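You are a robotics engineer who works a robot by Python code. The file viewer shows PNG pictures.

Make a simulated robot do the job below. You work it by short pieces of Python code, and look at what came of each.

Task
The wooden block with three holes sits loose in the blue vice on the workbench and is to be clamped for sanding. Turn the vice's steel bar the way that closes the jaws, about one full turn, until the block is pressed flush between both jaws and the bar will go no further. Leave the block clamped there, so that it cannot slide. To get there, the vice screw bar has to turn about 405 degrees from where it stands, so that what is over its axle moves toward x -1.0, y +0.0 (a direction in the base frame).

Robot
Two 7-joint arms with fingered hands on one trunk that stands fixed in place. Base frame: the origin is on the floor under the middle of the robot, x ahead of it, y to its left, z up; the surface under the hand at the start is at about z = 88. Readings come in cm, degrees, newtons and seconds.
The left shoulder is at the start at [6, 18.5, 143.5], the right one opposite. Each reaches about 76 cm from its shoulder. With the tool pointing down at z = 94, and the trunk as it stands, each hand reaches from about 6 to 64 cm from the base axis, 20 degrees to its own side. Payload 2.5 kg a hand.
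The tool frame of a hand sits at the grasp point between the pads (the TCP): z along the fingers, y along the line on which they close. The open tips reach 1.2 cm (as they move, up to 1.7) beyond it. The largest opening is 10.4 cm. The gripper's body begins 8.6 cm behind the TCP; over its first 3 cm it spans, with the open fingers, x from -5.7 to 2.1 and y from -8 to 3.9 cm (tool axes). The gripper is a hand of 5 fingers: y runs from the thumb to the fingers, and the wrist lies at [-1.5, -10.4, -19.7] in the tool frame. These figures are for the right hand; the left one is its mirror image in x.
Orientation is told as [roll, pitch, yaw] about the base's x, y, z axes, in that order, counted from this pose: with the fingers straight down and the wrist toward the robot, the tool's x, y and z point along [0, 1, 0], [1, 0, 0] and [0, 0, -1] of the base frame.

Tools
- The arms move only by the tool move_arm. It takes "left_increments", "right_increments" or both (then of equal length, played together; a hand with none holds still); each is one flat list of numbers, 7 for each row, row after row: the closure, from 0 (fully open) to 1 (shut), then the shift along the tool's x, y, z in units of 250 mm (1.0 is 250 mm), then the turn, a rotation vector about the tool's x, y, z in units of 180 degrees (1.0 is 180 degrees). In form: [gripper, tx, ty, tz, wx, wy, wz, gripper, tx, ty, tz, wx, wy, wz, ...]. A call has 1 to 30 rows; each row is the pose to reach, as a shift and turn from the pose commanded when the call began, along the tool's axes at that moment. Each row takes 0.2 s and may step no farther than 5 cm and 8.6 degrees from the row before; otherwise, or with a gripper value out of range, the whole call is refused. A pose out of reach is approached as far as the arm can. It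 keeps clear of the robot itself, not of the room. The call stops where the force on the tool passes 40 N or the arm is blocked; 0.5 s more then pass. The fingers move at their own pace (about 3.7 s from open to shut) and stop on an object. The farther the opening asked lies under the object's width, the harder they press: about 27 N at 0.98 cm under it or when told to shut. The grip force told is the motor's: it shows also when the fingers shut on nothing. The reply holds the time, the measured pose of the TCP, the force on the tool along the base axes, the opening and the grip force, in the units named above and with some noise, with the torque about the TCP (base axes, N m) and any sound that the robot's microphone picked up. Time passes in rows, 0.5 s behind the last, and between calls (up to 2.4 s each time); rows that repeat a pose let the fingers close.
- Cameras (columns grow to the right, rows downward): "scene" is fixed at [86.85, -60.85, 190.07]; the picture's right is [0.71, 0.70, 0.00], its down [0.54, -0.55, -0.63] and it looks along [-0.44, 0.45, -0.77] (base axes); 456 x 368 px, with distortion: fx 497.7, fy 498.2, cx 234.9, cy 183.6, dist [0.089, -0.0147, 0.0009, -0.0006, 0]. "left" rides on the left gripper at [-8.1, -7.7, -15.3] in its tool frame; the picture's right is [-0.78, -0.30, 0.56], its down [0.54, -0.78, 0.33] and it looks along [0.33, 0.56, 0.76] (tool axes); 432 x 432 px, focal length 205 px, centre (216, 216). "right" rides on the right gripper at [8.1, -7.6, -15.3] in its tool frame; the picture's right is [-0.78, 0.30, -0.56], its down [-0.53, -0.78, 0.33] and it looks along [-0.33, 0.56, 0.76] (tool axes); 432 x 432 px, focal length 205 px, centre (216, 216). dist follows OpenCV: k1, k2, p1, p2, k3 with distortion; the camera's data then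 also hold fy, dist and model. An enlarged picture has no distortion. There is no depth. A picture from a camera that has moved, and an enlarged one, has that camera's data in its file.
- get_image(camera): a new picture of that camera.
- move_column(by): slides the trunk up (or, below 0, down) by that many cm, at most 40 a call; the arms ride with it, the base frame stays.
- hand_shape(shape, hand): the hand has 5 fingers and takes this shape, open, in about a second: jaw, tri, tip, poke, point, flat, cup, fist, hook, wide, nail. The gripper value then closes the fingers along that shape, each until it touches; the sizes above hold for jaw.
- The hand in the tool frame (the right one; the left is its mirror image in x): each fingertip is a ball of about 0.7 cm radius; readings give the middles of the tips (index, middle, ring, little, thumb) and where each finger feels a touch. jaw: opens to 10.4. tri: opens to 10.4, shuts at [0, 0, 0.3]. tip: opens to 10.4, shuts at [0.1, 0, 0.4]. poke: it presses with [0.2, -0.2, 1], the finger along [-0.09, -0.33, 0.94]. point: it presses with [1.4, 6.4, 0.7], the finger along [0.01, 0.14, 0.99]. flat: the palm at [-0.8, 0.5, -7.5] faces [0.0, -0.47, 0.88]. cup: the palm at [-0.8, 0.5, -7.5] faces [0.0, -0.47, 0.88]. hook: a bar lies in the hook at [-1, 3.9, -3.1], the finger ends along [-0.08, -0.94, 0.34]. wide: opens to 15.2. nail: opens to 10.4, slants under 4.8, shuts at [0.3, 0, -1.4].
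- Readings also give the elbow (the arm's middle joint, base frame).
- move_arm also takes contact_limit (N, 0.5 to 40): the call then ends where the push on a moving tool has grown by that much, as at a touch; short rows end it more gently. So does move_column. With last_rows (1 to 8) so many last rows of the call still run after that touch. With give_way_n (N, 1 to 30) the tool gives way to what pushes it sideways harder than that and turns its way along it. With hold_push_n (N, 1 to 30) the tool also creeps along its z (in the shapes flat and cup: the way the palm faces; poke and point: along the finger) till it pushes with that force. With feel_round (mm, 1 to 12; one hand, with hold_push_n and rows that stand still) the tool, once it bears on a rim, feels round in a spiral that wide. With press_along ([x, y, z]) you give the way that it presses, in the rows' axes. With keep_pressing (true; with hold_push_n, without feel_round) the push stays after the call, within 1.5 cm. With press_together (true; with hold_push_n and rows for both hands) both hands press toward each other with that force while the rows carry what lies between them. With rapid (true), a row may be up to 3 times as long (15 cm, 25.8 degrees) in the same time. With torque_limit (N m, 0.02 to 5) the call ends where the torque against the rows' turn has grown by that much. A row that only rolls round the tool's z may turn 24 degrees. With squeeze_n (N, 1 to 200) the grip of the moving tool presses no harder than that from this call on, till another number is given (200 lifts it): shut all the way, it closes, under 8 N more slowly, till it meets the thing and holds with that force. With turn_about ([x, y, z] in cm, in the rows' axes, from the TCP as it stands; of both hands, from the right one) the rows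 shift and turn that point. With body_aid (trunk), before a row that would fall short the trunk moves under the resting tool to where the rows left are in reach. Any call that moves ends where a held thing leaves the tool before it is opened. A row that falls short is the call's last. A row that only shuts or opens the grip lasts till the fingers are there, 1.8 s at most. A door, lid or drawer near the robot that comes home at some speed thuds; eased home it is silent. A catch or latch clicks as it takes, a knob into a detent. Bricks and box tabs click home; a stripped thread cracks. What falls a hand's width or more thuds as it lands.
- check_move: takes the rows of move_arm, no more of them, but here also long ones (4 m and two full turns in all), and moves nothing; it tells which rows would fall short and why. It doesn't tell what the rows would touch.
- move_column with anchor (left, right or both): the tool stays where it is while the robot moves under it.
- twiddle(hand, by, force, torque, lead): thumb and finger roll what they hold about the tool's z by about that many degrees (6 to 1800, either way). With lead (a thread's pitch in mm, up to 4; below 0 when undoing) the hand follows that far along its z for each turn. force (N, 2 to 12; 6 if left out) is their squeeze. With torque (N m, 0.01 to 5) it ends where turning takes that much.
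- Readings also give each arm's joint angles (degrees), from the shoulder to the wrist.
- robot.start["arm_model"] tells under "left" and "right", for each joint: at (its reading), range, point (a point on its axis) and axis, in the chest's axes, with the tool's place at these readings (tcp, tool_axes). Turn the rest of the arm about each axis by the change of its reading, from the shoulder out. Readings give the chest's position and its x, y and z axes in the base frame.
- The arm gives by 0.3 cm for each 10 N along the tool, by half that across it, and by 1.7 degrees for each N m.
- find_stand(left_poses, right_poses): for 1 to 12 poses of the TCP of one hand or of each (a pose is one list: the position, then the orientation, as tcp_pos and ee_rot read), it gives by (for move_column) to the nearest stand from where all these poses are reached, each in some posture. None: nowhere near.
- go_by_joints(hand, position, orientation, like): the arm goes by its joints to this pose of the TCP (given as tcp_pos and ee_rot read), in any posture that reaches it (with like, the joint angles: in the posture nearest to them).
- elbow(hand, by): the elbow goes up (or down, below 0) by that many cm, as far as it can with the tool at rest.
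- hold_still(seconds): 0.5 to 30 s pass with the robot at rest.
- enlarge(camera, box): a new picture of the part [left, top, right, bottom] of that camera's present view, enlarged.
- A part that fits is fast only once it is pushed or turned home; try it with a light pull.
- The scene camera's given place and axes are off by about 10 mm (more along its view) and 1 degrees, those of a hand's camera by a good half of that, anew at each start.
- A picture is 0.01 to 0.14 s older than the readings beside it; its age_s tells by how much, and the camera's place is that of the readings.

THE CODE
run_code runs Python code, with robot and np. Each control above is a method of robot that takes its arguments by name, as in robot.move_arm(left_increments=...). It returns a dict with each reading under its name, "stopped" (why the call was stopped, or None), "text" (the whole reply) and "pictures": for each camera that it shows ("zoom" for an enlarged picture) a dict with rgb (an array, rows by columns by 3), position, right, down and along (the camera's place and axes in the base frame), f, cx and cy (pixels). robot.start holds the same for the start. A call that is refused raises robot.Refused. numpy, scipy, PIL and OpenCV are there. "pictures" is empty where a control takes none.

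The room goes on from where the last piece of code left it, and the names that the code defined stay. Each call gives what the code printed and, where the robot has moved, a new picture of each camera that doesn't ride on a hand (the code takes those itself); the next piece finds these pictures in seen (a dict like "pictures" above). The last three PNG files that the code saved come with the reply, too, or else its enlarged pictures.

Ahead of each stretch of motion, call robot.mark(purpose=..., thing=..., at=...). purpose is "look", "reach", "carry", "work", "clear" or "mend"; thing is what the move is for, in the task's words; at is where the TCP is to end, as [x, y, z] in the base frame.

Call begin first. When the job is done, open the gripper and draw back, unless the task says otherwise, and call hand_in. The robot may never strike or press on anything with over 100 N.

Request:
begin()

```text
The code runs in /workdir/runs/start0.
t: 0.0
left_tcp_pos: [55.18, -0.91, 119.06]
left_ee_rot: [0.0, 0.0, 0.1]
left_force: [-0.2, -0.1, -0.1]
left_moment: [0.0, -0.01, -0.02]
left_finger_gap: 10.34
left_grip_force: 0.1
left_shape: jaw
left_fingertips: [[-0.61, 5.81, 0.29], [1.1, 5.96, 0.37], [2.79, 6.0, 0.0], [4.33, 5.8, -1.94], [0.06, -5.92, 0.22]]
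left_joint angles: [62.5, 9.6, -59.8, 81.2, 26.7, -87.2, 54.9]
left_elbow: [30.19, 21.17, 131.98]
right_tcp_pos: [33.81, -33.28, 116.66]
right_ee_rot: [0.1, 0.0, 0.0]
right_force: [0.5, -0.9, -0.2]
right_moment: [0.01, 0.02, 0.0]
right_finger_gap: 10.35
right_grip_force: 0.1
right_shape: jaw
right_fingertips: [[0.54, 5.76, 0.29], [-1.04, 5.85, 0.34], [-2.83, 5.91, 0.05], [-4.29, 5.71, -1.92], [-0.01, -5.96, 0.18]]
right_joint angles: [-17.0, 133.0, -33.6, 132.9, -15.3, -19.8, 139.2]
right_elbow: [12.76, -38.86, 160.21]
trunk travel left (down, up): [-83.0, 11.0]
chest position: [0.0, -0.05, 143.65]
chest axes: [[1.0, 0.0, 0.0], [0.0, 1.0, 0.0], [0.0, 0.0, 1.0]]
at 0 s; pictures: scene
```

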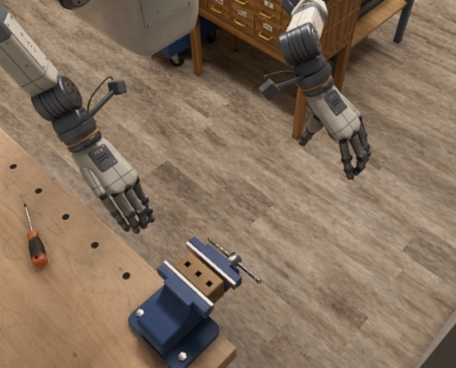

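```python
from PIL import Image
import json
print(robot.start.keys())
for k,v in robot.start.items():
    if k not in('pictures','text'): print(k,v)
p=robot.start['pictures']['scene']
print({k:v for k,v in p.items() if k!='rgb'})
z=robot.enlarge(camera='scene',box=[170,220,280,310])
zz=z['pictures']['zoom']
print({k:v for k,v in zz.items() if k!='rgb'},zz['rgb'].shape)
Image.fromarray(zz['rgb']).save('z.png')
L=robot.get_image(camera='left')['pictures']['left']
R=robot.get_image(camera='right')['pictures']['right']
for n,q in(('l',L),('r',R)):
    print({k:v for k,v in q.items() if k!='rgb'})
    Image.fromarray(q['rgb']).resize((864,864),Image.LANCZOS).save(n+'.png')
```

```text
dict_keys(['stopped', 'text', 't', 'left_tcp_pos', 'left_ee_rot', 'left_force', 'left_moment', 'left_finger_gap', 'left_grip_force', 'left_shape', 'left_fingertips', 'left_joint angles', 'left_elbow', 'right_tcp_pos', 'right_ee_rot', 'right_force', 'right_moment', 'right_finger_gap', 'right_grip_force', 'right_shape', 'right_fingertips', 'right_joint angles', 'right_elbow', 'trunk travel left (down, up)', 'chest position', 'chest axes', 'pictures', 'arm_model'])
stopped None
t 0.0
left_tcp_pos [55.18, -0.91, 119.06]
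left_ee_rot [0.0, 0.0, 0.1]
left_force [-0.2, -0.1, -0.1]
left_moment [0.0, -0.01, -0.02]
left_finger_gap 10.34
left_grip_force 0.1
left_shape jaw
left_fingertips [[-0.61, 5.81, 0.29], [1.1, 5.96, 0.37], [2.79, 6.0, 0.0], [4.33, 5.8, -1.94], [0.06, -5.92, 0.22]]
left_joint angles [62.5, 9.6, -59.8, 81.2, 26.7, -87.2, 54.9]
left_elbow [30.19, 21.17, 131.98]
right_tcp_pos [33.81, -33.28, 116.66]
right_ee_rot [0.1, 0.0, 0.0]
right_force [0.5, -0.9, -0.2]
right_moment [0.01, 0.02, 0.0]
right_finger_gap 10.35
right_grip_force 0.1
right_shape jaw
right_fingertips [[0.54, 5.76, 0.29], [-1.04, 5.85, 0.34], [-2.83, 5.91, 0.05], [-4.29, 5.71, -1.92], [-0.01, -5.96, 0.18]]
right_joint angles [-17.0, 133.0, -33.6, 132.9, -15.3, -19.8, 139.2]
right_elbow [12.76, -38.86, 160.21]
trunk travel left (down, up) [-83.0, 11.0]
chest position [0.0, -0.05, 143.65]
chest axes [[1.0, 0.0, 0.0], [0.0, 1.0, 0.0], [0.0, 0.0, 1.0]]
arm_model {'left': {'at': [62.54, 9.56, -59.81, 81.22, 26.66, -87.21, 54.94], 'range': [[-66.0, 170.0], [-23.0, 147.0], [-147.0, 147.0], [2.0, 144.0], [-164.0, 164.0], [-115.0, 115.0], [-172.0, 172.0]], 'point': [[6.0, 12.62, 0.0], [6.0, 18.5, 0.0], [13.09, 19.84, -3.68], [30.34, 21.28, -11.52], [36.03, 15.07, -9.99], [44.67, 0.63, -4.58], [47.97, 0.63, -8.97]], 'axis': [[0.0, -1.0, 0.0], [0.4612, 0.0, 0.8873], [-0.875, -0.1661, 0.4548], [-0.3245, -0.4958, -0.8055], [-0.4886, 0.817, -0.3061], [-0.6534, -0.5752, -0.4921], [-0.6012, -0.0007, 0.7991]], 'slides': [False, False, False, False, False, False, False], 'tcp': [55.1, -0.86, -24.31], 'tool_axes': [[-0.0011, 1.0, 0.0001], [1.0, 0.0011, -0.0007], [-0.0007, 0.0001, -1.0]]}, 'right': {'at': [-17.02, 132.99, -33.56, 132.89, -15.3, -19.76, 139.23], 'range': [[-66.0, 170.0], [-23.0, 147.0], [-147.0, 147.0], [2.0, 144.0], [-164.0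, 164.0], [-115.0, 115.0], [-172.0, 172.0]], 'point': [[6.0, -12.62, 0.0], [6.0, -18.5, 0.0], [7.61, -24.43, 5.28], [12.74, -39.0, 16.34], [16.97, -38.75, 8.91], [23.35, -34.83, -7.11], [26.66, -34.82, -11.5]], 'axis': [[0.0, -1.0, 0.0], [-0.9562, 0.0, 0.2926], [0.1996, -0.7314, 0.6521], [0.707, 0.5683, 0.4211], [0.3613, 0.2216, -0.9057], [0.5215, 0.7572, 0.3933], [0.6014, 0.0008, -0.7989]], 'slides': [False, False, False, False, False, False, False], 'tcp': [33.79, -33.31, -26.84], 'tool_axes': [[-0.0004, 1.0, 0.0007], [1.0, 0.0004, -0.0005], [-0.0005, 0.0007, -1.0]]}}
{'position': array([ 86.85, -60.85, 190.07]), 'right': array([0.7144, 0.6997, 0.    ]), 'down': array([ 0.5411, -0.5525, -0.6341]), 'along': array([-0.4437,  0.453 , -0.7733]), 'f': 497.7, 'cx': 234.9, 'cy': 183.6, 'fy': 498.2, 'dist': array([ 0.089 , -0.0147,  0.0009, -0.0006,  0.    ]), 'model': 'radial', 'age_s': 0.094}
{'position': array([ 86.85, -60.85, 190.07]), 'right': array([0.7144, 0.6997, 0.    ]), 'down': array([ 0.5411, -0.5525, -0.6341]), 'along': array([-0.4437,  0.453 , -0.7733]), 'f': 2067.2, 'cx': 268.7, 'cy': -149.7, 'age_s': 0.094} (373, 456, 3)
{'position': array([ 47.56,  -8.98, 134.56]), 'right': array([-0.2944, -0.7776, -0.5557]), 'down': array([-0.7782,  0.5325, -0.3328]), 'along': array([ 0.5546,  0.3345, -0.7619]), 'f': 204.9, 'cx': 216.0, 'cy': 216.0, 'age_s': 0.091}
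{'position': array([ 26.12, -25.08, 131.82]), 'right': array([ 0.2972, -0.7767,  0.5554]), 'down': array([-0.777 , -0.5347, -0.3321]), 'along': array([ 0.5549, -0.3329, -0.7624]), 'f': 204.9, 'cx': 216.0, 'cy': 216.0, 'age_s': 0.073}
at 0 s; pictures: z.png, l.png, r.png
```

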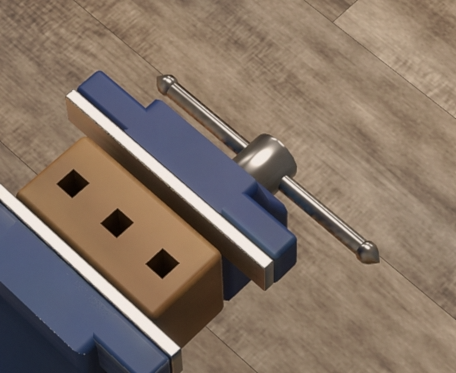

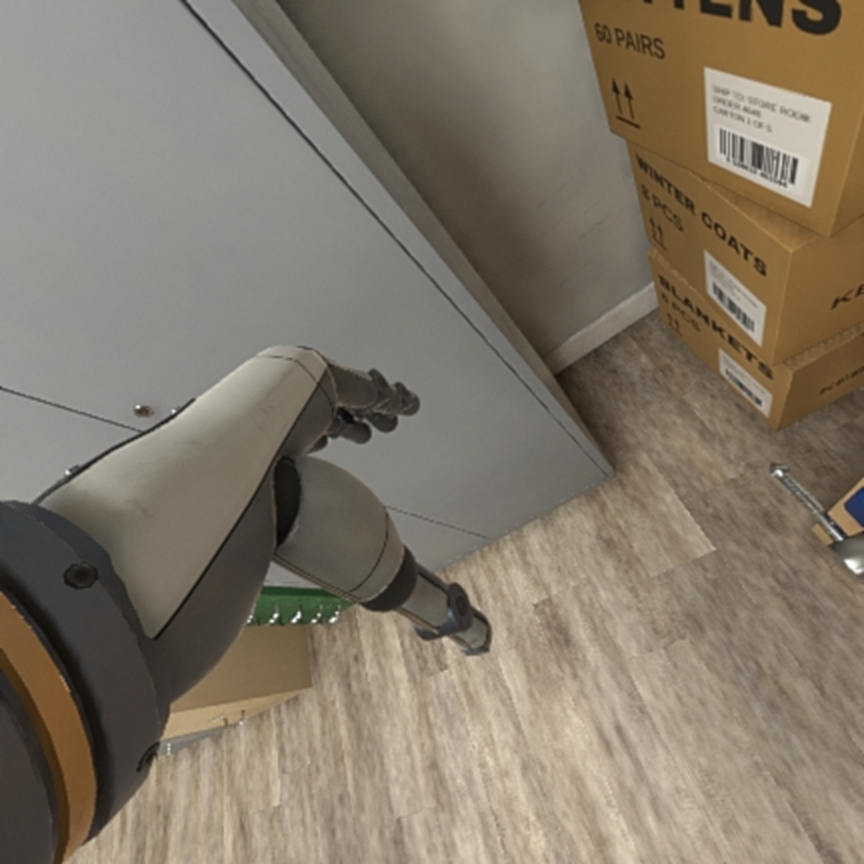

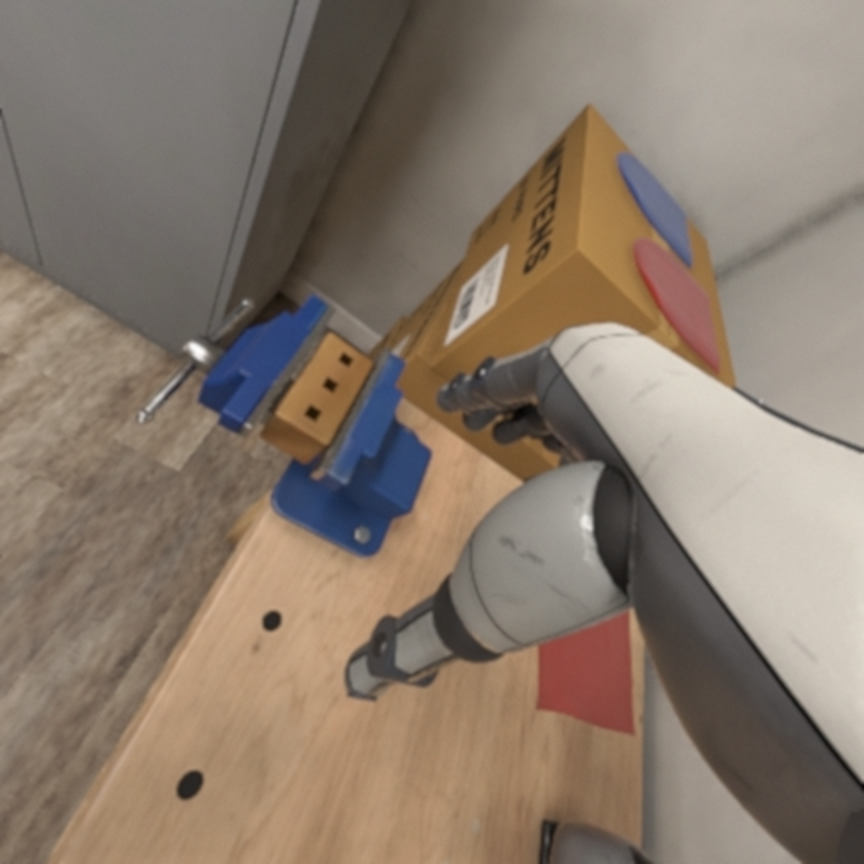

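```python
def zoom(cam,box,name,s=2):
    q=robot.enlarge(camera=cam,box=box)['pictures']['zoom']
    h,w=q['rgb'].shape[:2]
    Image.fromarray(q['rgb']).resize((w*s,h*s),Image.LANCZOS).save(name+'.png')
    print(name,w,h,{k:v for k,v in q.items() if k!='rgb'})
    return q
zs=zoom('scene',[180,225,270,305],'zs')
zr=zoom('right',[60,135,190,265],'zr')
zl=zoom('left',[352,215,432,295],'zl')
```

```text
zs 456 373 {'position': array([ 86.85, -60.85, 190.07]), 'right': array([0.7144, 0.6997, 0.    ]), 'down': array([ 0.5411, -0.5525, -0.6341]), 'along': array([-0.4437,  0.453 , -0.7733]), 'f': 2336.8, 'cx': 274.2, 'cy': -193.8, 'age_s': 0.094}
zr 432 432 {'position': array([ 26.12, -25.08, 131.82]), 'right': array([ 0.2972, -0.7767,  0.5554]), 'down': array([-0.777 , -0.5347, -0.3321]), 'along': array([ 0.5549, -0.3329, -0.7624]), 'f': 681.0, 'cx': 518.4, 'cy': 269.2, 'age_s': 0.073}
zl 432 432 {'position': array([ 47.56,  -8.98, 134.56]), 'right': array([-0.2944, -0.7776, -0.5557]), 'down': array([-0.7782,  0.5325, -0.3328]), 'along': array([ 0.5546,  0.3345, -0.7619]), 'f': 1106.7, 'cx': -734.4, 'cy': 5.4, 'age_s': 0.091}
at 0 s; pictures: zs.png, zr.png, zl.png
```

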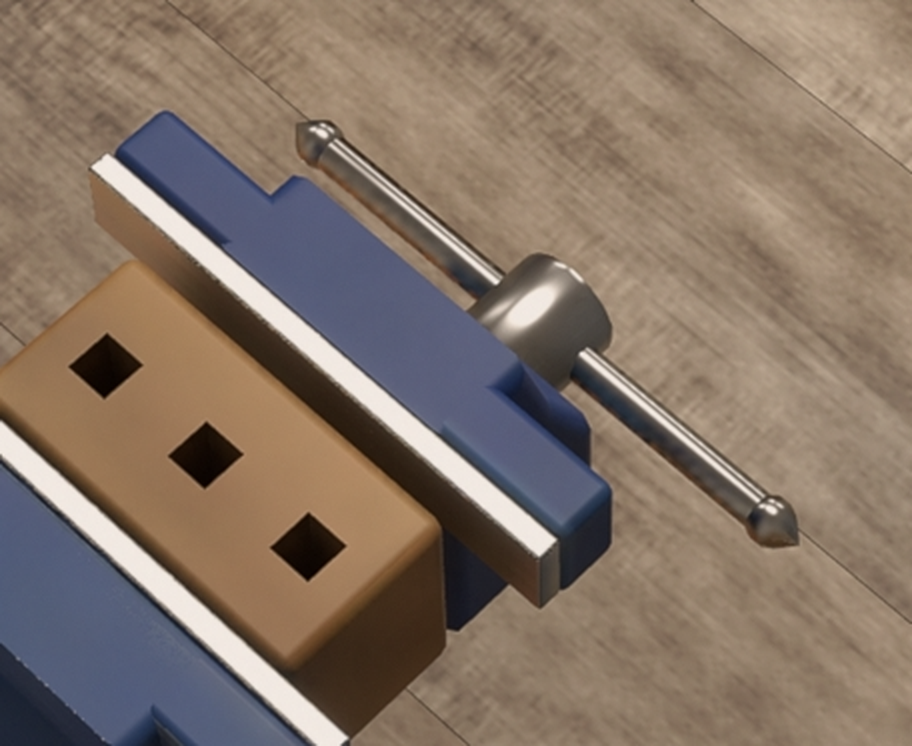

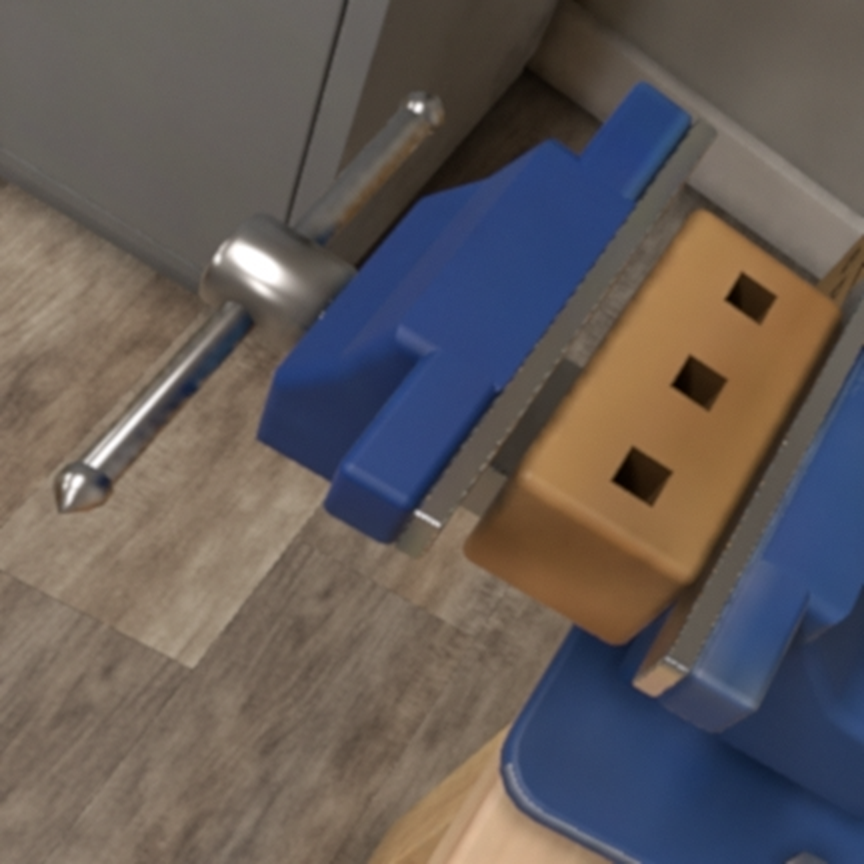

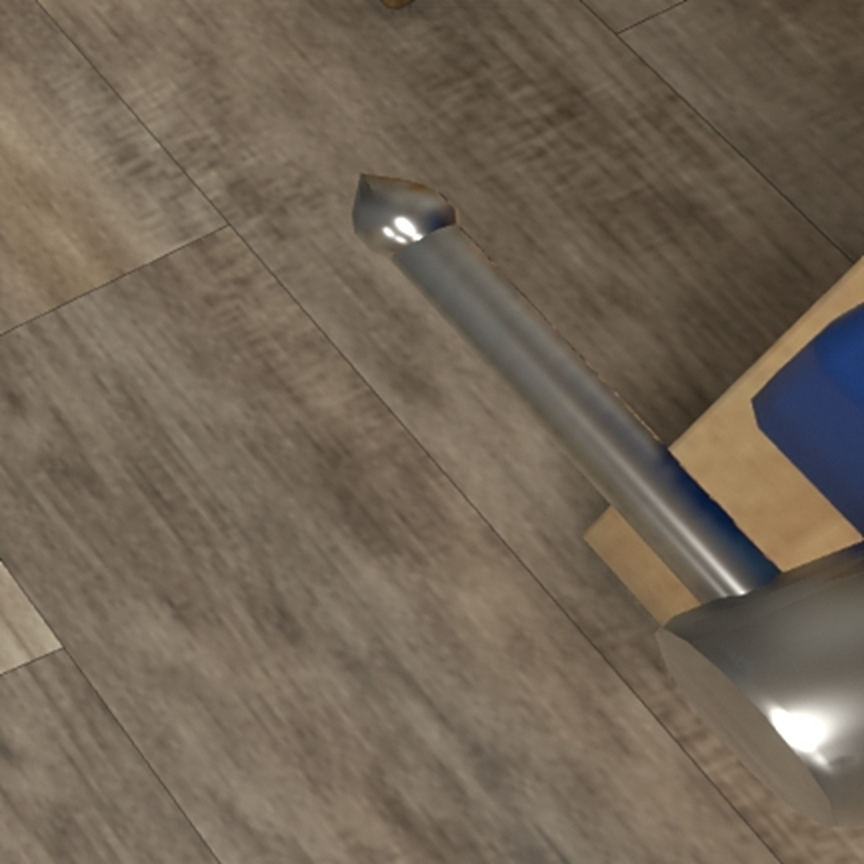

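```python
def ray(q,u,v,s=2):
    u=(u+0.5)/s-0.5; v=(v+0.5)/s-0.5
    d=q['along']+q['right']*(u-q['cx'])/q['f']+q['down']*(v-q['cy'])/q['f']
    return np.array(q['position'],float),d/np.linalg.norm(d)
def tri(rs):
    A=np.zeros((3,3));b=np.zeros(3)
    for o,d in rs:
        M=np.eye(3)-np.outer(d,d);A+=M;b+=M@o
    P=np.linalg.solve(A,b)
    return P,[round(float(np.linalg.norm(np.cross(P-o,d))),2) for o,d in rs]
np.set_printoptions(precision=2,suppress=True)
pts={
'barfar':[(zs,772,521),(zr,421,111),(zl,402,214)],
'barfar_rl':[(zr,421,111),(zl,402,214)],
'barfar_sr':[(zs,772,521),(zr,421,111)],
'barnear':[(zs,320,143),(zr,82,486)],
'hub':[(zs,543,322),(zr,272,276)],
'h1':[(zs,105,366),(zr,642,476)],
'h2':[(zs,206,455),(zr,699,382)],
'h3':[(zs,308,546),(zr,751,297)],
'mj_near':[(zs,100,162),(zr,428,519)],
'mj_far':[(zs,548,548),(zr,706,125)],
}
for k,v in pts.items():
    print(k,*tri([ray(*a) for a in v]))
```

```text
barfar [ 54.49 -18.25  92.82] [1.59, 1.14, 0.84]
barfar_rl [ 54.92 -17.52  93.03] [0.57, 0.57]
barfar_sr [ 53.97 -18.4   92.95] [1.3, 1.3]
barnear [ 38.74 -18.31  92.33] [1.31, 1.31]
hub [ 46.41 -18.34  92.82] [1.25, 1.25]
h1 [ 43.43 -29.05  99.73] [1.15, 1.15]
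h2 [ 46.7  -29.03  99.92] [1.16, 1.16]
h3 [ 49.93 -29.04 100.12] [1.18, 1.18]
mj_near [ 39.39 -25.5   99.83] [1.21, 1.21]
mj_far [ 53.69 -25.53 100.58] [1.25, 1.25]
at 0 s; pictures: none, as the robot has not moved
```

```python
from scipy.spatial.transform import Rotation as Rot
from PIL import ImageDraw
R0=np.array([[0,1,0],[1,0,0],[0,0,-1]],float).T
def Rof(e): return Rot.from_euler('xyz',e,degrees=True).as_matrix()@R0
def eof(R): return Rot.from_matrix(R@R0.T).as_euler('xyz',degrees=True)
def proj(q,P):
    d=np.array(P)-q['position']
    return np.array([q['cx']+q['f']*d@q['right']/(d@q['along']),q['cy']+q['f']*d@q['down']/(d@q['along'])])
S=robot.start
def tips(S,h): return np.array(S[h+'_tcp_pos'])+np.array(S[h+'_fingertips'])@Rof(S[h+'_ee_rot']).T
def show(q,P,name,s=2,r=3):
    h,w=q['rgb'].shape[:2]
    im=Image.fromarray(q['rgb']).resize((w*s,h*s),Image.LANCZOS);d=ImageDraw.Draw(im)
    for i,p in enumerate(P):
        u,v=(proj(q,p)+0.5)*s-0.5
        d.ellipse([u-r,v-r,u+r,v+r],outline=(255,0,0));d.text((u+5,v),str(i),fill=(255,255,0))
        print(name,i,round(u,1),round(v,1))
    im.save(name+'.png')
a=robot.enlarge(camera='scene',box=[290,110,380,190])['pictures']['zoom']
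b=robot.enlarge(camera='scene',box=[85,165,175,245])['pictures']['zoom']
show(a,tips(S,'left'),'a');show(b,tips(S,'right'),'b')
c=robot.enlarge(camera='right',box=[140,160,340,360])['pictures']['zoom']
show(c,tips(S,'right'),'c')
```

```text
a 0 672.4 607.6
a 1 727.2 568.0
a 2 780.7 512.2
a 3 836.3 402.6
a 4 236.8 294.6
b 0 706.4 462.1
b 1 646.9 513.8
b 2 574.3 561.7
b 3 491.2 541.8
b 4 317.2 150.3
c 0 384.4 192.7
c 1 431.3 225.4
c 2 490.3 257.4
c 3 587.2 269.8
c 4 235.2 710.9
at 0 s; pictures: a.png, b.png, c.png
```

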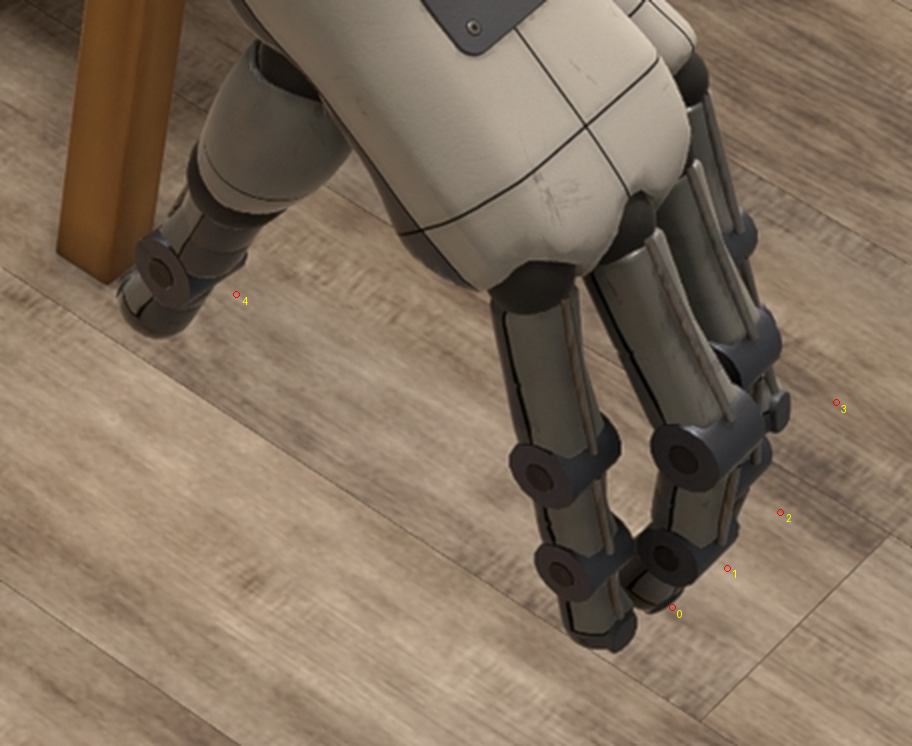

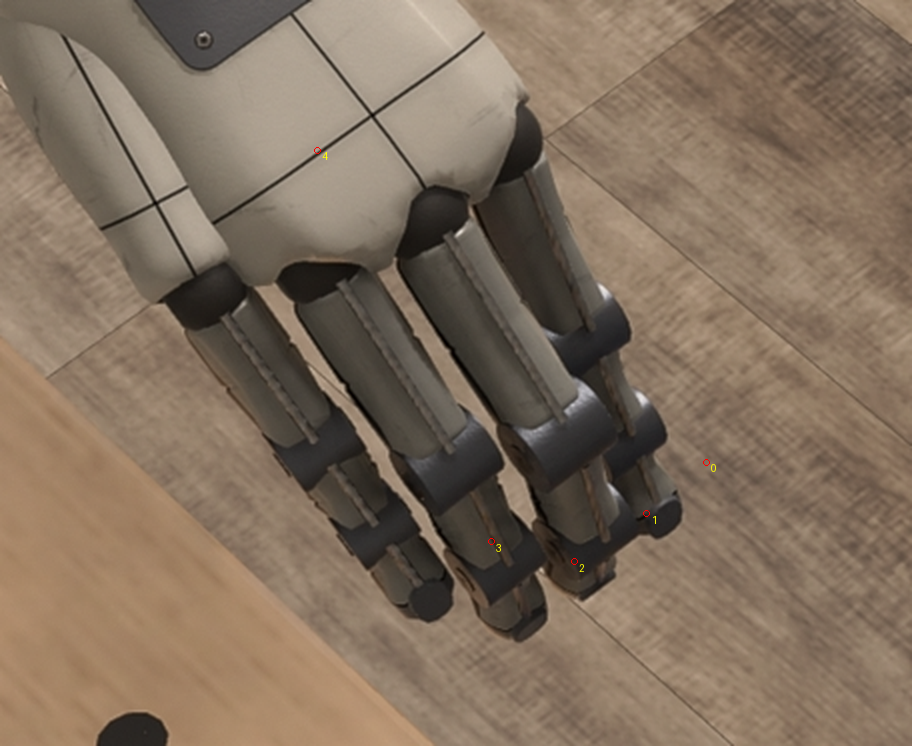

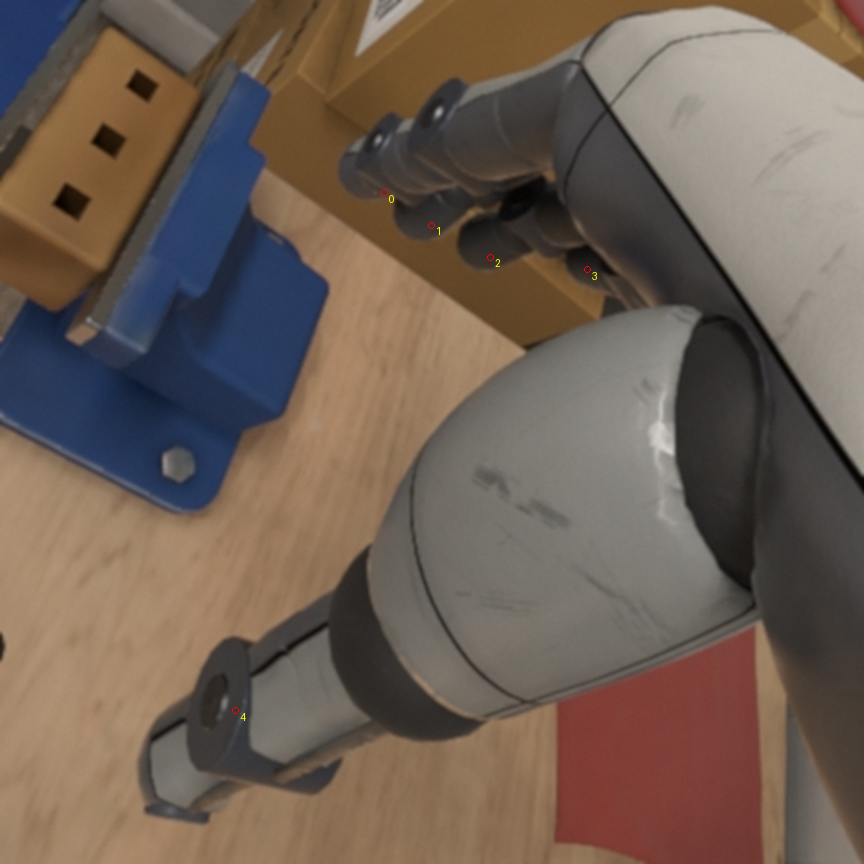

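```python
from scipy.optimize import least_squares
def cam_axes(q): return np.array([q['right'],q['down'],q['along']]).T
def corr(q,e):
    A=cam_axes(q); A2=A@Rot.from_rotvec(np.radians(e[3:6])).as_matrix()
    o=dict(q); o['position']=np.array(q['position'])+A@e[:3]; o['right'],o['down'],o['along']=A2.T
    return o
def px(u,v,s=2): return np.array([(u+0.5)/s-0.5,(v+0.5)/s-0.5])
TL,TR=tips(S,'left'),tips(S,'right')
known=[('s',a,597,616,TL[0],.15),('s',a,652,581,TL[1],.15),('s',a,157,303,TL[4],.4),
('s',b,645,503,TR[0],.2),('s',b,582,565,TR[1],.2),('s',b,508,607,TR[2],.15),('s',b,418,587,TR[3],.15),
('r',c,365,172,TR[0],.3),('r',c,420,213,TR[1],.3),('r',c,484,244,TR[2],.3),('r',c,588,265,TR[3],.3)]
obs={'barfar':[('s',zs,772,521),('r',zr,421,111),('l',zl,402,214)],
'barnear':[('s',zs,320,143),('r',zr,82,486)],
'h1':[('s',zs,105,366),('r',zr,642,476)],
'h2':[('s',zs,206,455),('r',zr,699,382)],
'h3':[('s',zs,308,546),('r',zr,751,297)],
'mj_near':[('s',zs,100,162),('r',zr,428,519)],
'mj_far':[('s',zs,548,548),('r',zr,706,125)]}
def BA(known,obs,level=(('h1','h3'),('mj_near','mj_far'))):
    names=list(obs)
    x0=np.concatenate([np.zeros(18)]+[tri([ray(*o[1:4]) for o in obs[n]])[0] for n in names])
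    ci={'s':0,'l':6,'r':12}
    def res(x):
        r=[x[:6]/np.array([.7,.7,1.2,.7,.7,.7]),x[6:18]/.4]
        for cn,q,u,v,P,sg in known:
            o,d=ray(corr(q,x[ci[cn]:ci[cn]+6]),u,v); r.append(np.cross(P-o,d)/sg)
        Ps={n:x[18+3*i:21+3*i] for i,n in enumerate(names)}
        for n in names:
            for cn,q,u,v in obs[n]:
                o,d=ray(corr(q,x[ci[cn]:ci[cn]+6]),u,v); r.append(np.cross(Ps[n]-o,d)/.06)
        for m,n in level: r.append([(Ps[m][2]-Ps[n][2])/.08])
        return np.concatenate(r)
    s=least_squares(res,x0)
    C=np.linalg.inv(s.jac.T@s.jac); sd=np.sqrt(np.diag(C))
    print('cost',s.cost); E={k:s.x[i:i+6] for k,i in ci.items()}; print(E)
    Ps={n:s.x[18+3*i:21+3*i] for i,n in enumerate(names)}
    for i,n in enumerate(names): print(n,Ps[n],sd[18+3*i:21+3*i])
    return E,Ps
E,Ps=BA(known,obs)
print((Ps['barfar']+Ps['barnear'])/2)
f=zoom('scene',[110,220,290,368],'f')
g=zoom('right',[0,130,260,390],'g')
h=zoom('scene',[0,0,456,368],'h')
```

```text
cost 11.861989007995367
{'s': array([ 0.54, -0.08, -0.1 ,  0.32,  0.55,  0.85]), 'l': array([ 0.4 ,  0.33, -0.37, -0.21,  0.41,  0.14]), 'r': array([ 0.3 ,  0.12,  1.02, -0.59,  0.28,  0.12])}
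barfar [ 54.34 -18.39  92.99] [0.15 0.16 0.32]
barnear [ 39.2  -18.23  92.87] [0.18 0.18 0.37]
h1 [ 43.59 -28.84 100.4 ] [0.13 0.11 0.23]
h2 [ 46.83 -28.86 100.39] [0.12 0.11 0.23]
h3 [ 50.04 -28.89 100.43] [0.12 0.11 0.22]
mj_near [ 39.71 -25.34 100.6 ] [0.14 0.13 0.24]
mj_far [ 53.91 -25.46 100.65] [0.12 0.12 0.23]
[ 46.77 -18.31  92.93]
f 456 373 {'position': array([ 86.85, -60.85, 190.07]), 'right': array([0.71, 0.7 , 0.  ]), 'down': array([ 0.54, -0.55, -0.63]), 'along': array([-0.44,  0.45, -0.77]), 'f': 1266.9, 'cx': 315.7, 'cy': -91.2, 'age_s': 0.094}
g 432 432 {'position': array([ 26.12, -25.08, 131.82]), 'right': array([ 0.3 , -0.78,  0.56]), 'down': array([-0.78, -0.53, -0.33]), 'along': array([ 0.55, -0.33, -0.76]), 'f': 340.5, 'cx': 358.9, 'cy': 142.9, 'age_s': 0.073}
h 456 373 {'position': array([ 86.85, -60.85, 190.07]), 'right': array([0.71, 0.7 , 0.  ]), 'down': array([ 0.54, -0.55, -0.63]), 'along': array([-0.44,  0.45, -0.77]), 'f': 506.4, 'cx': 234.4, 'cy': 185.9, 'age_s': 0.094}
at 0 s; pictures: f.png, g.png, h.png
```

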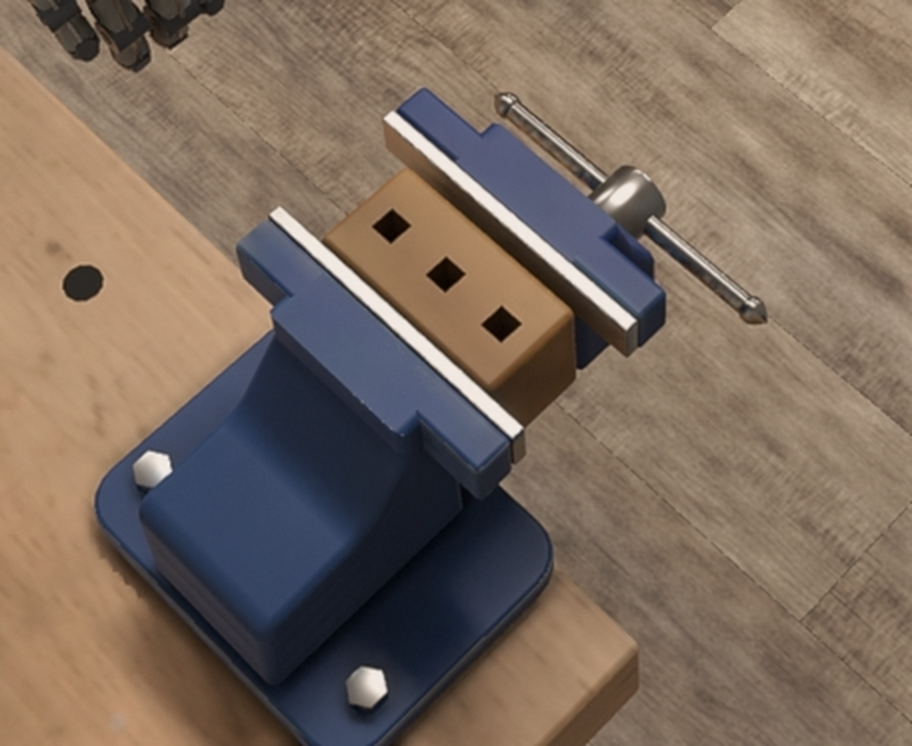

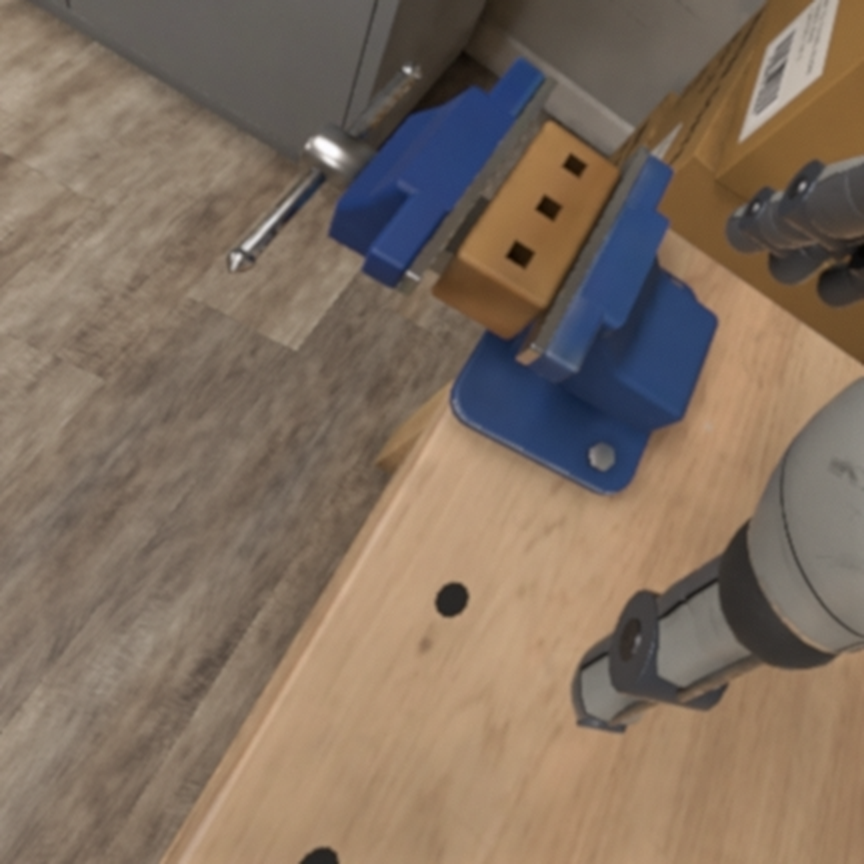

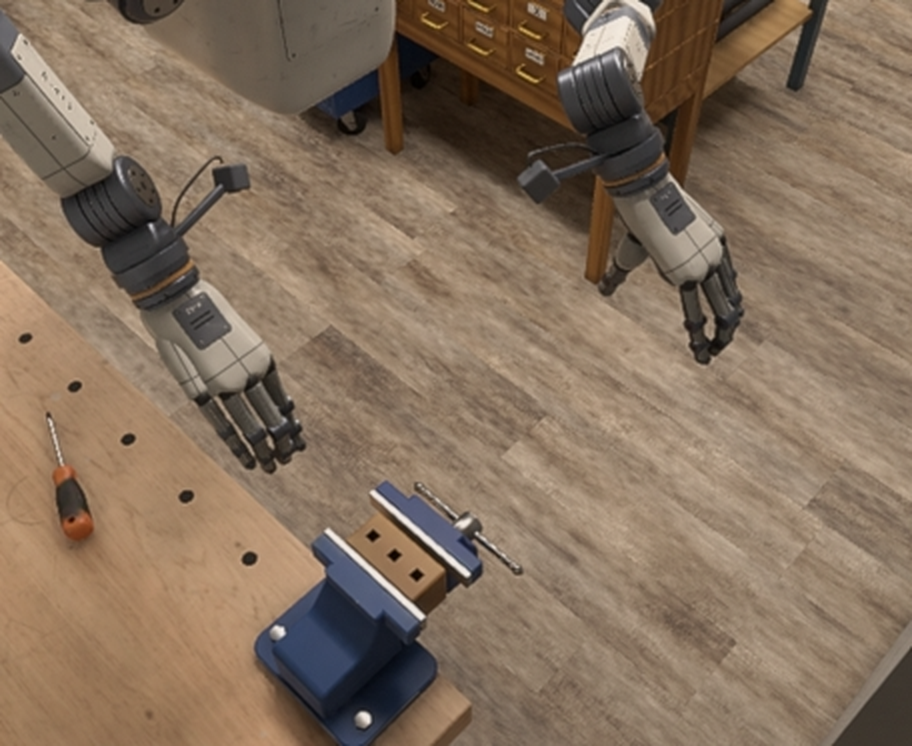

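```python
def cr(cn,q,u,v): return ray(corr(q,E[cn]),u,v)
def onplane(r,ax,val): o,d=r; return o+d*(val-o[ax])/d[ax]
print('front far top',tri([cr('s',zs,587,425),cr('r',zr,420,200),cr('l',zl,752,402)]))
print('jaw wing far top front',tri([cr('s',zs,608,487),cr('r',zr,640,84)]))
print('jaw wing near top front',tri([cr('s',zs,165,112),cr('r',zr,345,464)]))
print('jaw mid near top front',tri([cr('s',zs,299,177),cr('r',zr,400,330)]))
print('jaw mid far top front',tri([cr('s',zs,523,364),cr('r',zr,552,140)]))
for y in(-20.5,-21): print('front near',onplane(cr('r',zr,275,372),1,y),onplane(cr('r',zr,259,438),1,y))
print('hub end',onplane(cr('l',zl,745,728),0,46.8), onplane(cr('l',zl,660,630),2,92.9))
print('bench edge',onplane(cr('s',f,0,50),2,88),onplane(cr('s',f,637,645),2,88))
print('cabinet leg',onplane(cr('s',h,594,280),2,0))
# jaw faces and block
print('mov face',onplane(cr('s',f,384,119),2,100.6),onplane(cr('s',f,628,330),2,100.6))
print('fix face',onplane(cr('s',f,279,207),2,100.6),onplane(cr('s',f,524,428),2,100.6))
print('block',[onplane(cr('s',f,*p),2,100.4) for p in((408,168),(326,238),(574,314),(492,391))])
AM=S['arm_model']
def FK(hand,q):
    m=AM[hand]; R=np.eye(3); t=np.zeros(3); J=[]
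    for i in range(7):
        ax=np.array(m['axis'][i]); ax=ax/np.linalg.norm(ax); p=np.array(m['point'][i])
        J.append(R@p+t)
        Ri=Rot.from_rotvec(ax*np.radians(q[i]-m['at'][i])).as_matrix()
        t=R@(p-Ri@p)+t; R=R@Ri
    return R@np.array(m['tcp'])+t, R@np.array(m['tool_axes']).T, J
def IK(hand,P,Rt,q0,chest,w=0.002):
    m=AM[hand]; lo,hi=np.array(m['range']).T
    def res(q):
        p,R,_=FK(hand,q)
        return np.concatenate([p+chest-P,20*Rot.from_matrix(R@Rt.T).as_rotvec(),w*(q-q0),0.15*((q-(lo+hi)/2)/((hi-lo)/2))**3])
    s=least_squares(res,np.clip(q0,lo+1,hi-1),bounds=(lo,hi))
    return s.x,np.linalg.norm(s.fun[:6])
def orient(al,be,roll):
    # d: axle direction (-y base) in tool frame; roll: angle in base x-z plane of the pad direction
    al,be,roll=np.radians([al,be,roll])
    d=np.array([-np.sin(be),np.sin(al)*np.cos(be),np.cos(al)*np.cos(be)])
    pad=np.array([0,-np.cos(al),np.sin(al)])
    D=np.array([0,-1.,0]); PAD=np.array([np.cos(roll),0,np.sin(roll)])
    return np.array([D,PAD,np.cross(D,PAD)]).T@np.array([d,pad,np.cross(d,pad)])
C=np.array([46.8,-18.3,92.9]); tipT=np.array([-1.4,6.3,0.0])
for al,be,roll in((22,0,135),(20,10,135),(20,15,150),(20,20,160),(20,15,180)):
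  Rt=orient(al,be,roll)
  for dz in(-16,-20,-24):
    q=np.array(S['left_joint angles']); out=[];Q=[]
    for ph in range(0,361,45):
        P=C+6*np.array([np.cos(np.radians(ph)),0,np.sin(np.radians(ph))])+[0,-2,0]-Rt@tipT
        q,e=IK('left',P,Rt,q,np.array([0,0,143.5+dz])); out.append(e);Q.append(q)
    Q=np.array(Q)
    print(al,be,roll,dz,'err',round(max(out),2),'min',Q.min(0).round(),'max',Q.max(0).round(),'turn',round(np.degrees(Rot.from_matrix(Rt@R0.T).magnitude())))
print(robot.check_move(right_increments=[0,0,0,-.4,0,0,0, 0,0,0,-.8,0,0,0, 0,0,0,-1,0,0,0])['text'])
```

```text
front far top (array([ 50.25, -19.99,  94.58]), [0.26, 0.34, 0.42])
jaw wing far top front (array([ 53.79, -23.46, 100.57]), [0.04, 0.04])
jaw wing near top front (array([ 39.83, -23.34, 100.55]), [0.05, 0.05])
jaw mid near top front (array([ 43.33, -22.53, 100.62]), [0.02, 0.02])
jaw mid far top front (array([ 50.38, -22.58, 100.65]), [0.01, 0.01])
front near [ 42.63 -20.5   96.79] [ 42.97 -20.5   91.91]
front near [ 41.1  -21.   100.08] [ 41.41 -21.    95.67]
hub end [ 46.8  -24.91  53.37] [ 48.26 -17.29  92.9 ]
bench edge [ 16.52 -30.81  88.  ] [ 59.44 -31.07  88.  ]
cabinet leg [-19.24  99.45   0.  ]
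mov face [ 39.73 -25.59 100.6 ] [ 53.91 -25.72 100.6 ]
fix face [ 39.72 -31.43 100.6 ] [ 53.89 -31.48 100.6 ]
block [array([ 42.1 , -26.47, 100.4 ]), array([ 42.09, -31.02, 100.4 ]), array([ 51.79, -26.59, 100.4 ]), array([ 51.81, -31.17, 100.4 ])]
22 0 135 -16 err 0.04 min [ 13. -12. -44.  14.  89. -57.  10.] max [ 40.   9. -18.  85. 112. -38.  60.] turn 108
22 0 135 -20 err 0.0 min [ 15.  -7. -47.  44.  82. -55.  31.] max [ 36.  11. -24.  93. 109. -36.  73.] turn 108
22 0 135 -24 err 0.0 min [ 18.  -4. -49.  58.  76. -54.  45.] max [ 37.  14. -27. 100. 104. -35.  86.] turn 108
20 10 135 -16 err 0.01 min [ 21.  -9. -49.  24.  81. -60.  24.] max [ 43.  11. -24.  87. 106. -42.  71.] turn 100
20 10 135 -20 err 0.0 min [ 24.  -6. -51.  46.  78. -60.  42.] max [ 43.  14. -29.  93. 102. -42.  82.] turn 100
20 10 135 -24 err 0.0 min [ 26.  -3. -52.  58.  75. -60.  54.] max [ 45.  15. -31.  99.  98. -42.  91.] turn 100
20 15 150 -16 err 0.0 min [ 21.  -8. -51.  31.  76. -56.  14.] max [ 42.  12. -27.  88. 104. -39.  61.] turn 88
20 15 150 -20 err 0.0 min [ 24.  -4. -53.  49.  72. -57.  30.] max [ 43.  14. -31.  95.  99. -39.  72.] turn 88
20 15 150 -24 err 0.0 min [ 27.  -2. -53.  61.  70. -58.  43.] max [ 45.  16. -33. 101.  95. -40.  81.] turn 88
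20 20 160 -16 err 0.0 min [ 22.  -6. -54.  38.  69. -53.  11.] max [ 42.  13. -31.  91. 100. -36.  58.] turn 79
20 20 160 -20 err 0.0 min [ 25.  -3. -55.  54.  66. -54.  27.] max [ 43.  15. -34.  97.  94. -37.  68.] turn 79
20 20 160 -24 err 0.0 min [ 29.  -0. -56.  64.  63. -56.  39.] max [ 46.  17. -36. 102.  90. -38.  77.] turn 79
20 15 180 -16 err 0.01 min [ 12. -10. -47.  26.  78. -48. -32.] max [ 35.  10. -21.  87. 111. -29.  23.] turn 77
20 15 180 -20 err 0.0 min [ 15.  -6. -51.  48.  68. -46. -12.] max [ 34.  13. -28.  95. 105. -27.  38.] turn 77
20 15 180 -24 err 0.0 min [ 19.  -2. -52.  62.  61. -45.   4.] max [ 37.  16. -32. 102.  98. -27.  50.] turn 77
right hand would fall short: row 1, 2, 3 (row 1: the arm would meet the robot's body; short by 6.3 cm and 0.0 degrees; another posture of the arm reaches the last pose; with body_aid the robot looks for a place from which the rows are in reach)
right fingertips at the last pose, as now bent (base frame): [[39.6, -32.7, 141.4], [39.7, -34.4, 141.3], [39.7, -36.1, 141.7], [39.5, -37.6, 143.6], [27.9, -33.3, 141.5]]
at 0 s; pictures: scene
```

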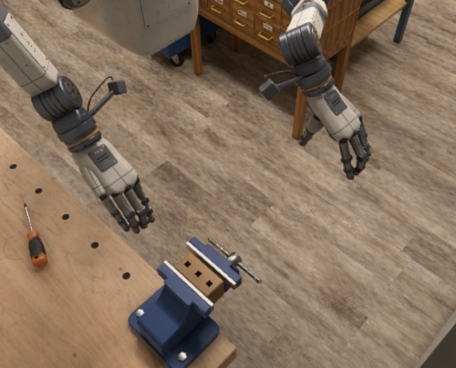

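```python
Rt=orient(20,12,145)
def circ(ph,r): return r*np.array([np.cos(np.radians(ph)),0,np.sin(np.radians(ph))])
Pin=C+circ(-22,6)+[0,-1.3,0]-Rt@tipT
robot.mark(purpose='reach',thing="vice's steel bar",at=[float(v) for v in Pin])
s=robot.hand_shape(shape='point',hand='left'); print(s['text'])
a2=robot.enlarge(camera='scene',box=[290,105,390,190])['pictures']['zoom']
show(corr(a2,E['s']),tips(s,'left'),'a')
c2=robot.enlarge(camera='left',box=[90,130,290,330])['pictures']['zoom']
show(c2,tips(s,'left'),'c')
Rr=Rof(s['right_ee_rot'])
for d in([0,-7,0],[0,-8,4],[-2,-7,2],[-4,0,0],[-3,-6,0],[0,-10,8]):
    print(d,robot.check_move(right_increments=[0]+list(Rr.T@np.array(d)/25)+[0,0,0])['text'].split('\n')[0])
```

```text
t: 1.6
left_tcp_pos: [55.17, -0.91, 119.06]
left_ee_rot: [0.0, 0.0, 0.1]
left_force: [-0.1, -1.1, -0.3]
left_moment: [0.0, 0.02, 0.0]
left_finger_gap: 0.0
left_grip_force: 0.1
left_shape: point
left_fingertips: [[-1.33, 6.26, 0.05], [1.03, -0.72, -5.52], [2.54, -1.0, -6.07], [3.7, -1.2, -6.2], [-1.91, 3.36, -2.82]]
left_joint angles: [62.5, 9.6, -59.8, 81.2, 26.7, -87.2, 55.0]
left_elbow: [30.19, 21.17, 131.98]
right_tcp_pos: [33.8, -33.28, 116.66]
right_ee_rot: [0.1, 0.0, 0.0]
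right_force: [-0.1, 0.0, -0.3]
right_moment: [0.03, -0.01, 0.01]
right_finger_gap: 10.35
right_grip_force: 0.0
right_shape: jaw
right_fingertips: [[0.54, 5.76, 0.29], [-1.04, 5.85, 0.34], [-2.83, 5.91, 0.05], [-4.29, 5.71, -1.92], [-0.01, -5.96, 0.18]]
right_joint angles: [-17.0, 133.0, -33.6, 132.9, -15.3, -19.8, 139.2]
right_elbow: [12.76, -38.86, 160.21]
trunk travel left (down, up): [-83.0, 11.0]
chest position: [-0.01, -0.05, 143.65]
chest axes: [[1.0, 0.0, 0.0001], [0.0, 1.0, 0.0], [-0.0001, 0.0, 1.0]]
a 0 544.5 651.5
a 1 382.3 248.4
a 2 417.7 187.2
a 3 443.0 150.9
a 4 437.9 506.4
c 0 516.9 289.4
c 1 327.3 543.1
c 2 240.4 595.6
c 3 188.6 637.2
c 4 496.3 320.0
[0, -7, 0] right hand would fall short: row 1 (row 1: the arm would meet the robot's body; short by 2.2 cm and 0.0 degrees; another posture of the arm reaches the last pose; with body_aid the robot looks for a place from which the rows are in reach)
[0, -8, 4] right hand would fall short: row 1 (row 1: the arm would meet the robot's body; short by 5.6 cm and 0.0 degrees; another posture of the arm reaches the last pose; with body_aid the robot looks for a place from which the rows are in reach)
[-2, -7, 2] right hand would fall short: row 1 (row 1: the arm would meet the robot's body; short by 4.7 cm and 0.0 degrees; another posture of the arm reaches the last pose; with body_aid the robot looks for a place from which the rows are in reach)
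[-4, 0, 0] every row is in reach
[-3, -6, 0] right hand would fall short: row 1 (row 1: the arm would meet the robot's body; short by 3.4 cm and 0.0 degrees; another posture of the arm reaches the last pose; with body_aid the robot looks for a place from which the rows are in reach)
[0, -10, 8] right hand would fall short: row 1 (row 1: the arm would meet the robot's body; short by 9.6 cm and 0.0 degrees; another posture of the arm reaches the last pose; with body_aid the robot looks for a place from which the rows are in reach)
at 2 s; pictures: scene, a.png, c.png
```

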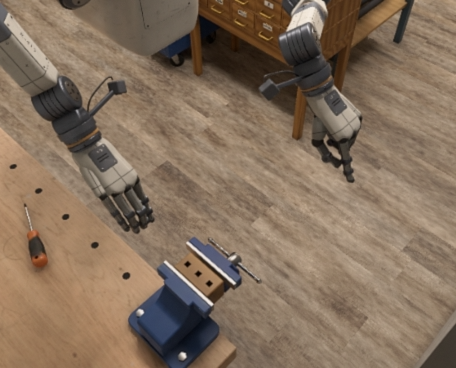

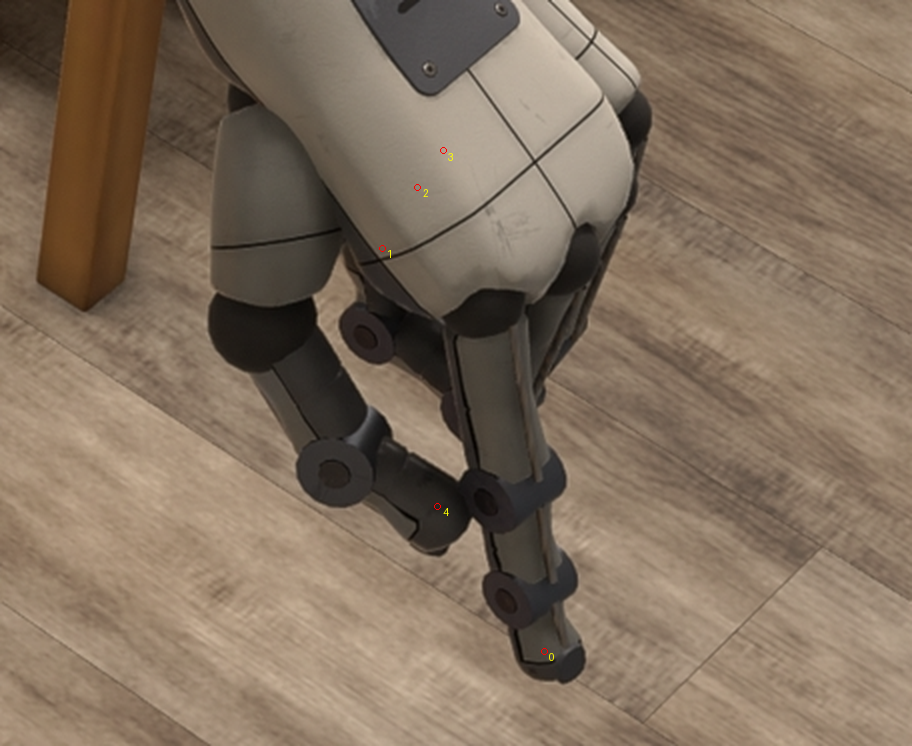

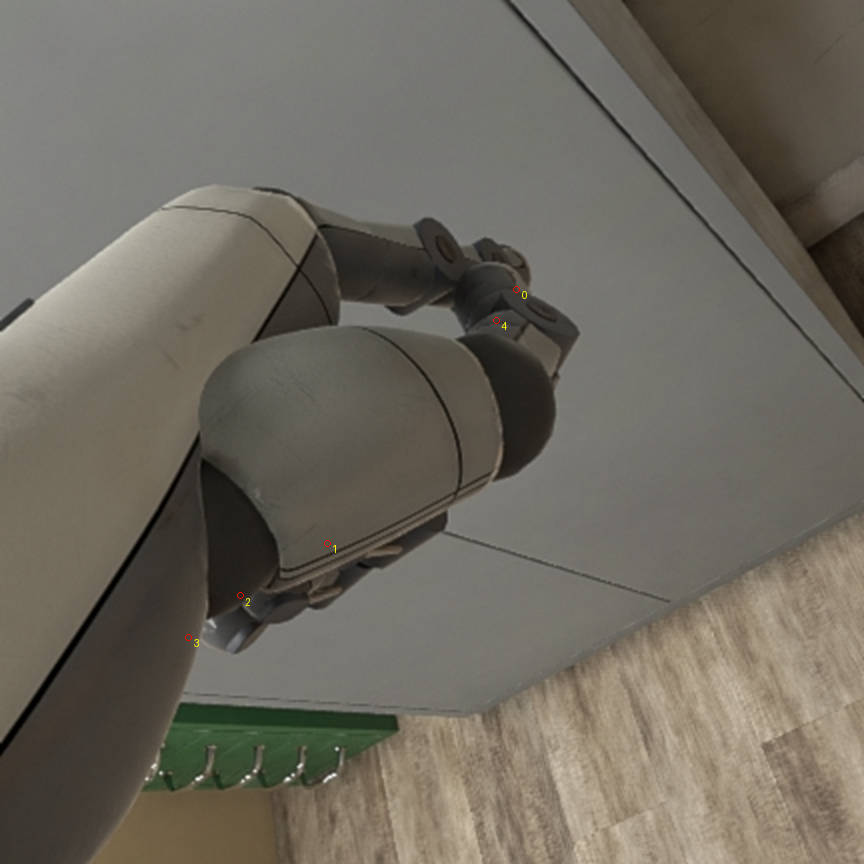

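```python
tipT=np.array(s['left_fingertips'][0])
Rt=orient(19,9,142)
cmd={'left':(np.array(s['left_tcp_pos']),Rof(s['left_ee_rot'])),'right':(np.array(s['right_tcp_pos']),Rof(s['right_ee_rot']))}
def rows(hand,poses,g=0):
    P0,Rr=cmd[hand]; out=[]
    for P,R in poses:
        out+=[g]+list(Rr.T@(P-P0)/25)+list(Rot.from_matrix(Rr.T@R).as_rotvec()/np.pi)
    return [float(v) for v in out]
def tcp_for(tip,R=None):
    R=Rt if R is None else R
    return (np.array(tip)-R@tipT,R)
for DZ in(18,20):
    up=np.array([0,0,DZ])
    poses=[tcp_for(C+circ(-22,6)+[0,3.5,0]+up),tcp_for(C+circ(-22,6)+[0,-1.2,0]+up)]+[tcp_for(C+circ(p,6)+[0,-1.2-p/360,0]+up) for p in range(0,441,20)]
    print(DZ,robot.check_move(left_increments=rows('left',poses))['text'])
for d in([-5,0,0],[-6,0,0],[-5,1,0]):
    print(d,robot.check_move(right_increments=[0]+list(Rr.T@np.array(d)/25)+[0,0,0])['text'].split('\n')[0])
print(eof(Rt),poses[0][0])
```

```text
18 every row is in reach
left fingertips at the last pose, as now bent (base frame): [[47.7, -20.7, 117.1], [43.3, -12.9, 119.0], [42.4, -12.1, 118.0], [41.6, -11.7, 117.1], [47.1, -17.2, 118.9]]
20 every row is in reach
left fingertips at the last pose, as now bent (base frame): [[47.7, -20.7, 119.1], [43.3, -12.9, 121.0], [42.4, -12.1, 120.0], [41.6, -11.7, 119.1], [47.1, -17.2, 120.9]]
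[-5, 0, 0] every row is in reach
[-6, 0, 0] every row is in reach
[-5, 1, 0] every row is in reach
[-96.15  38.48 -24.25] [ 47.1  -12.53 113.51]
at 2 s; pictures: scene
```

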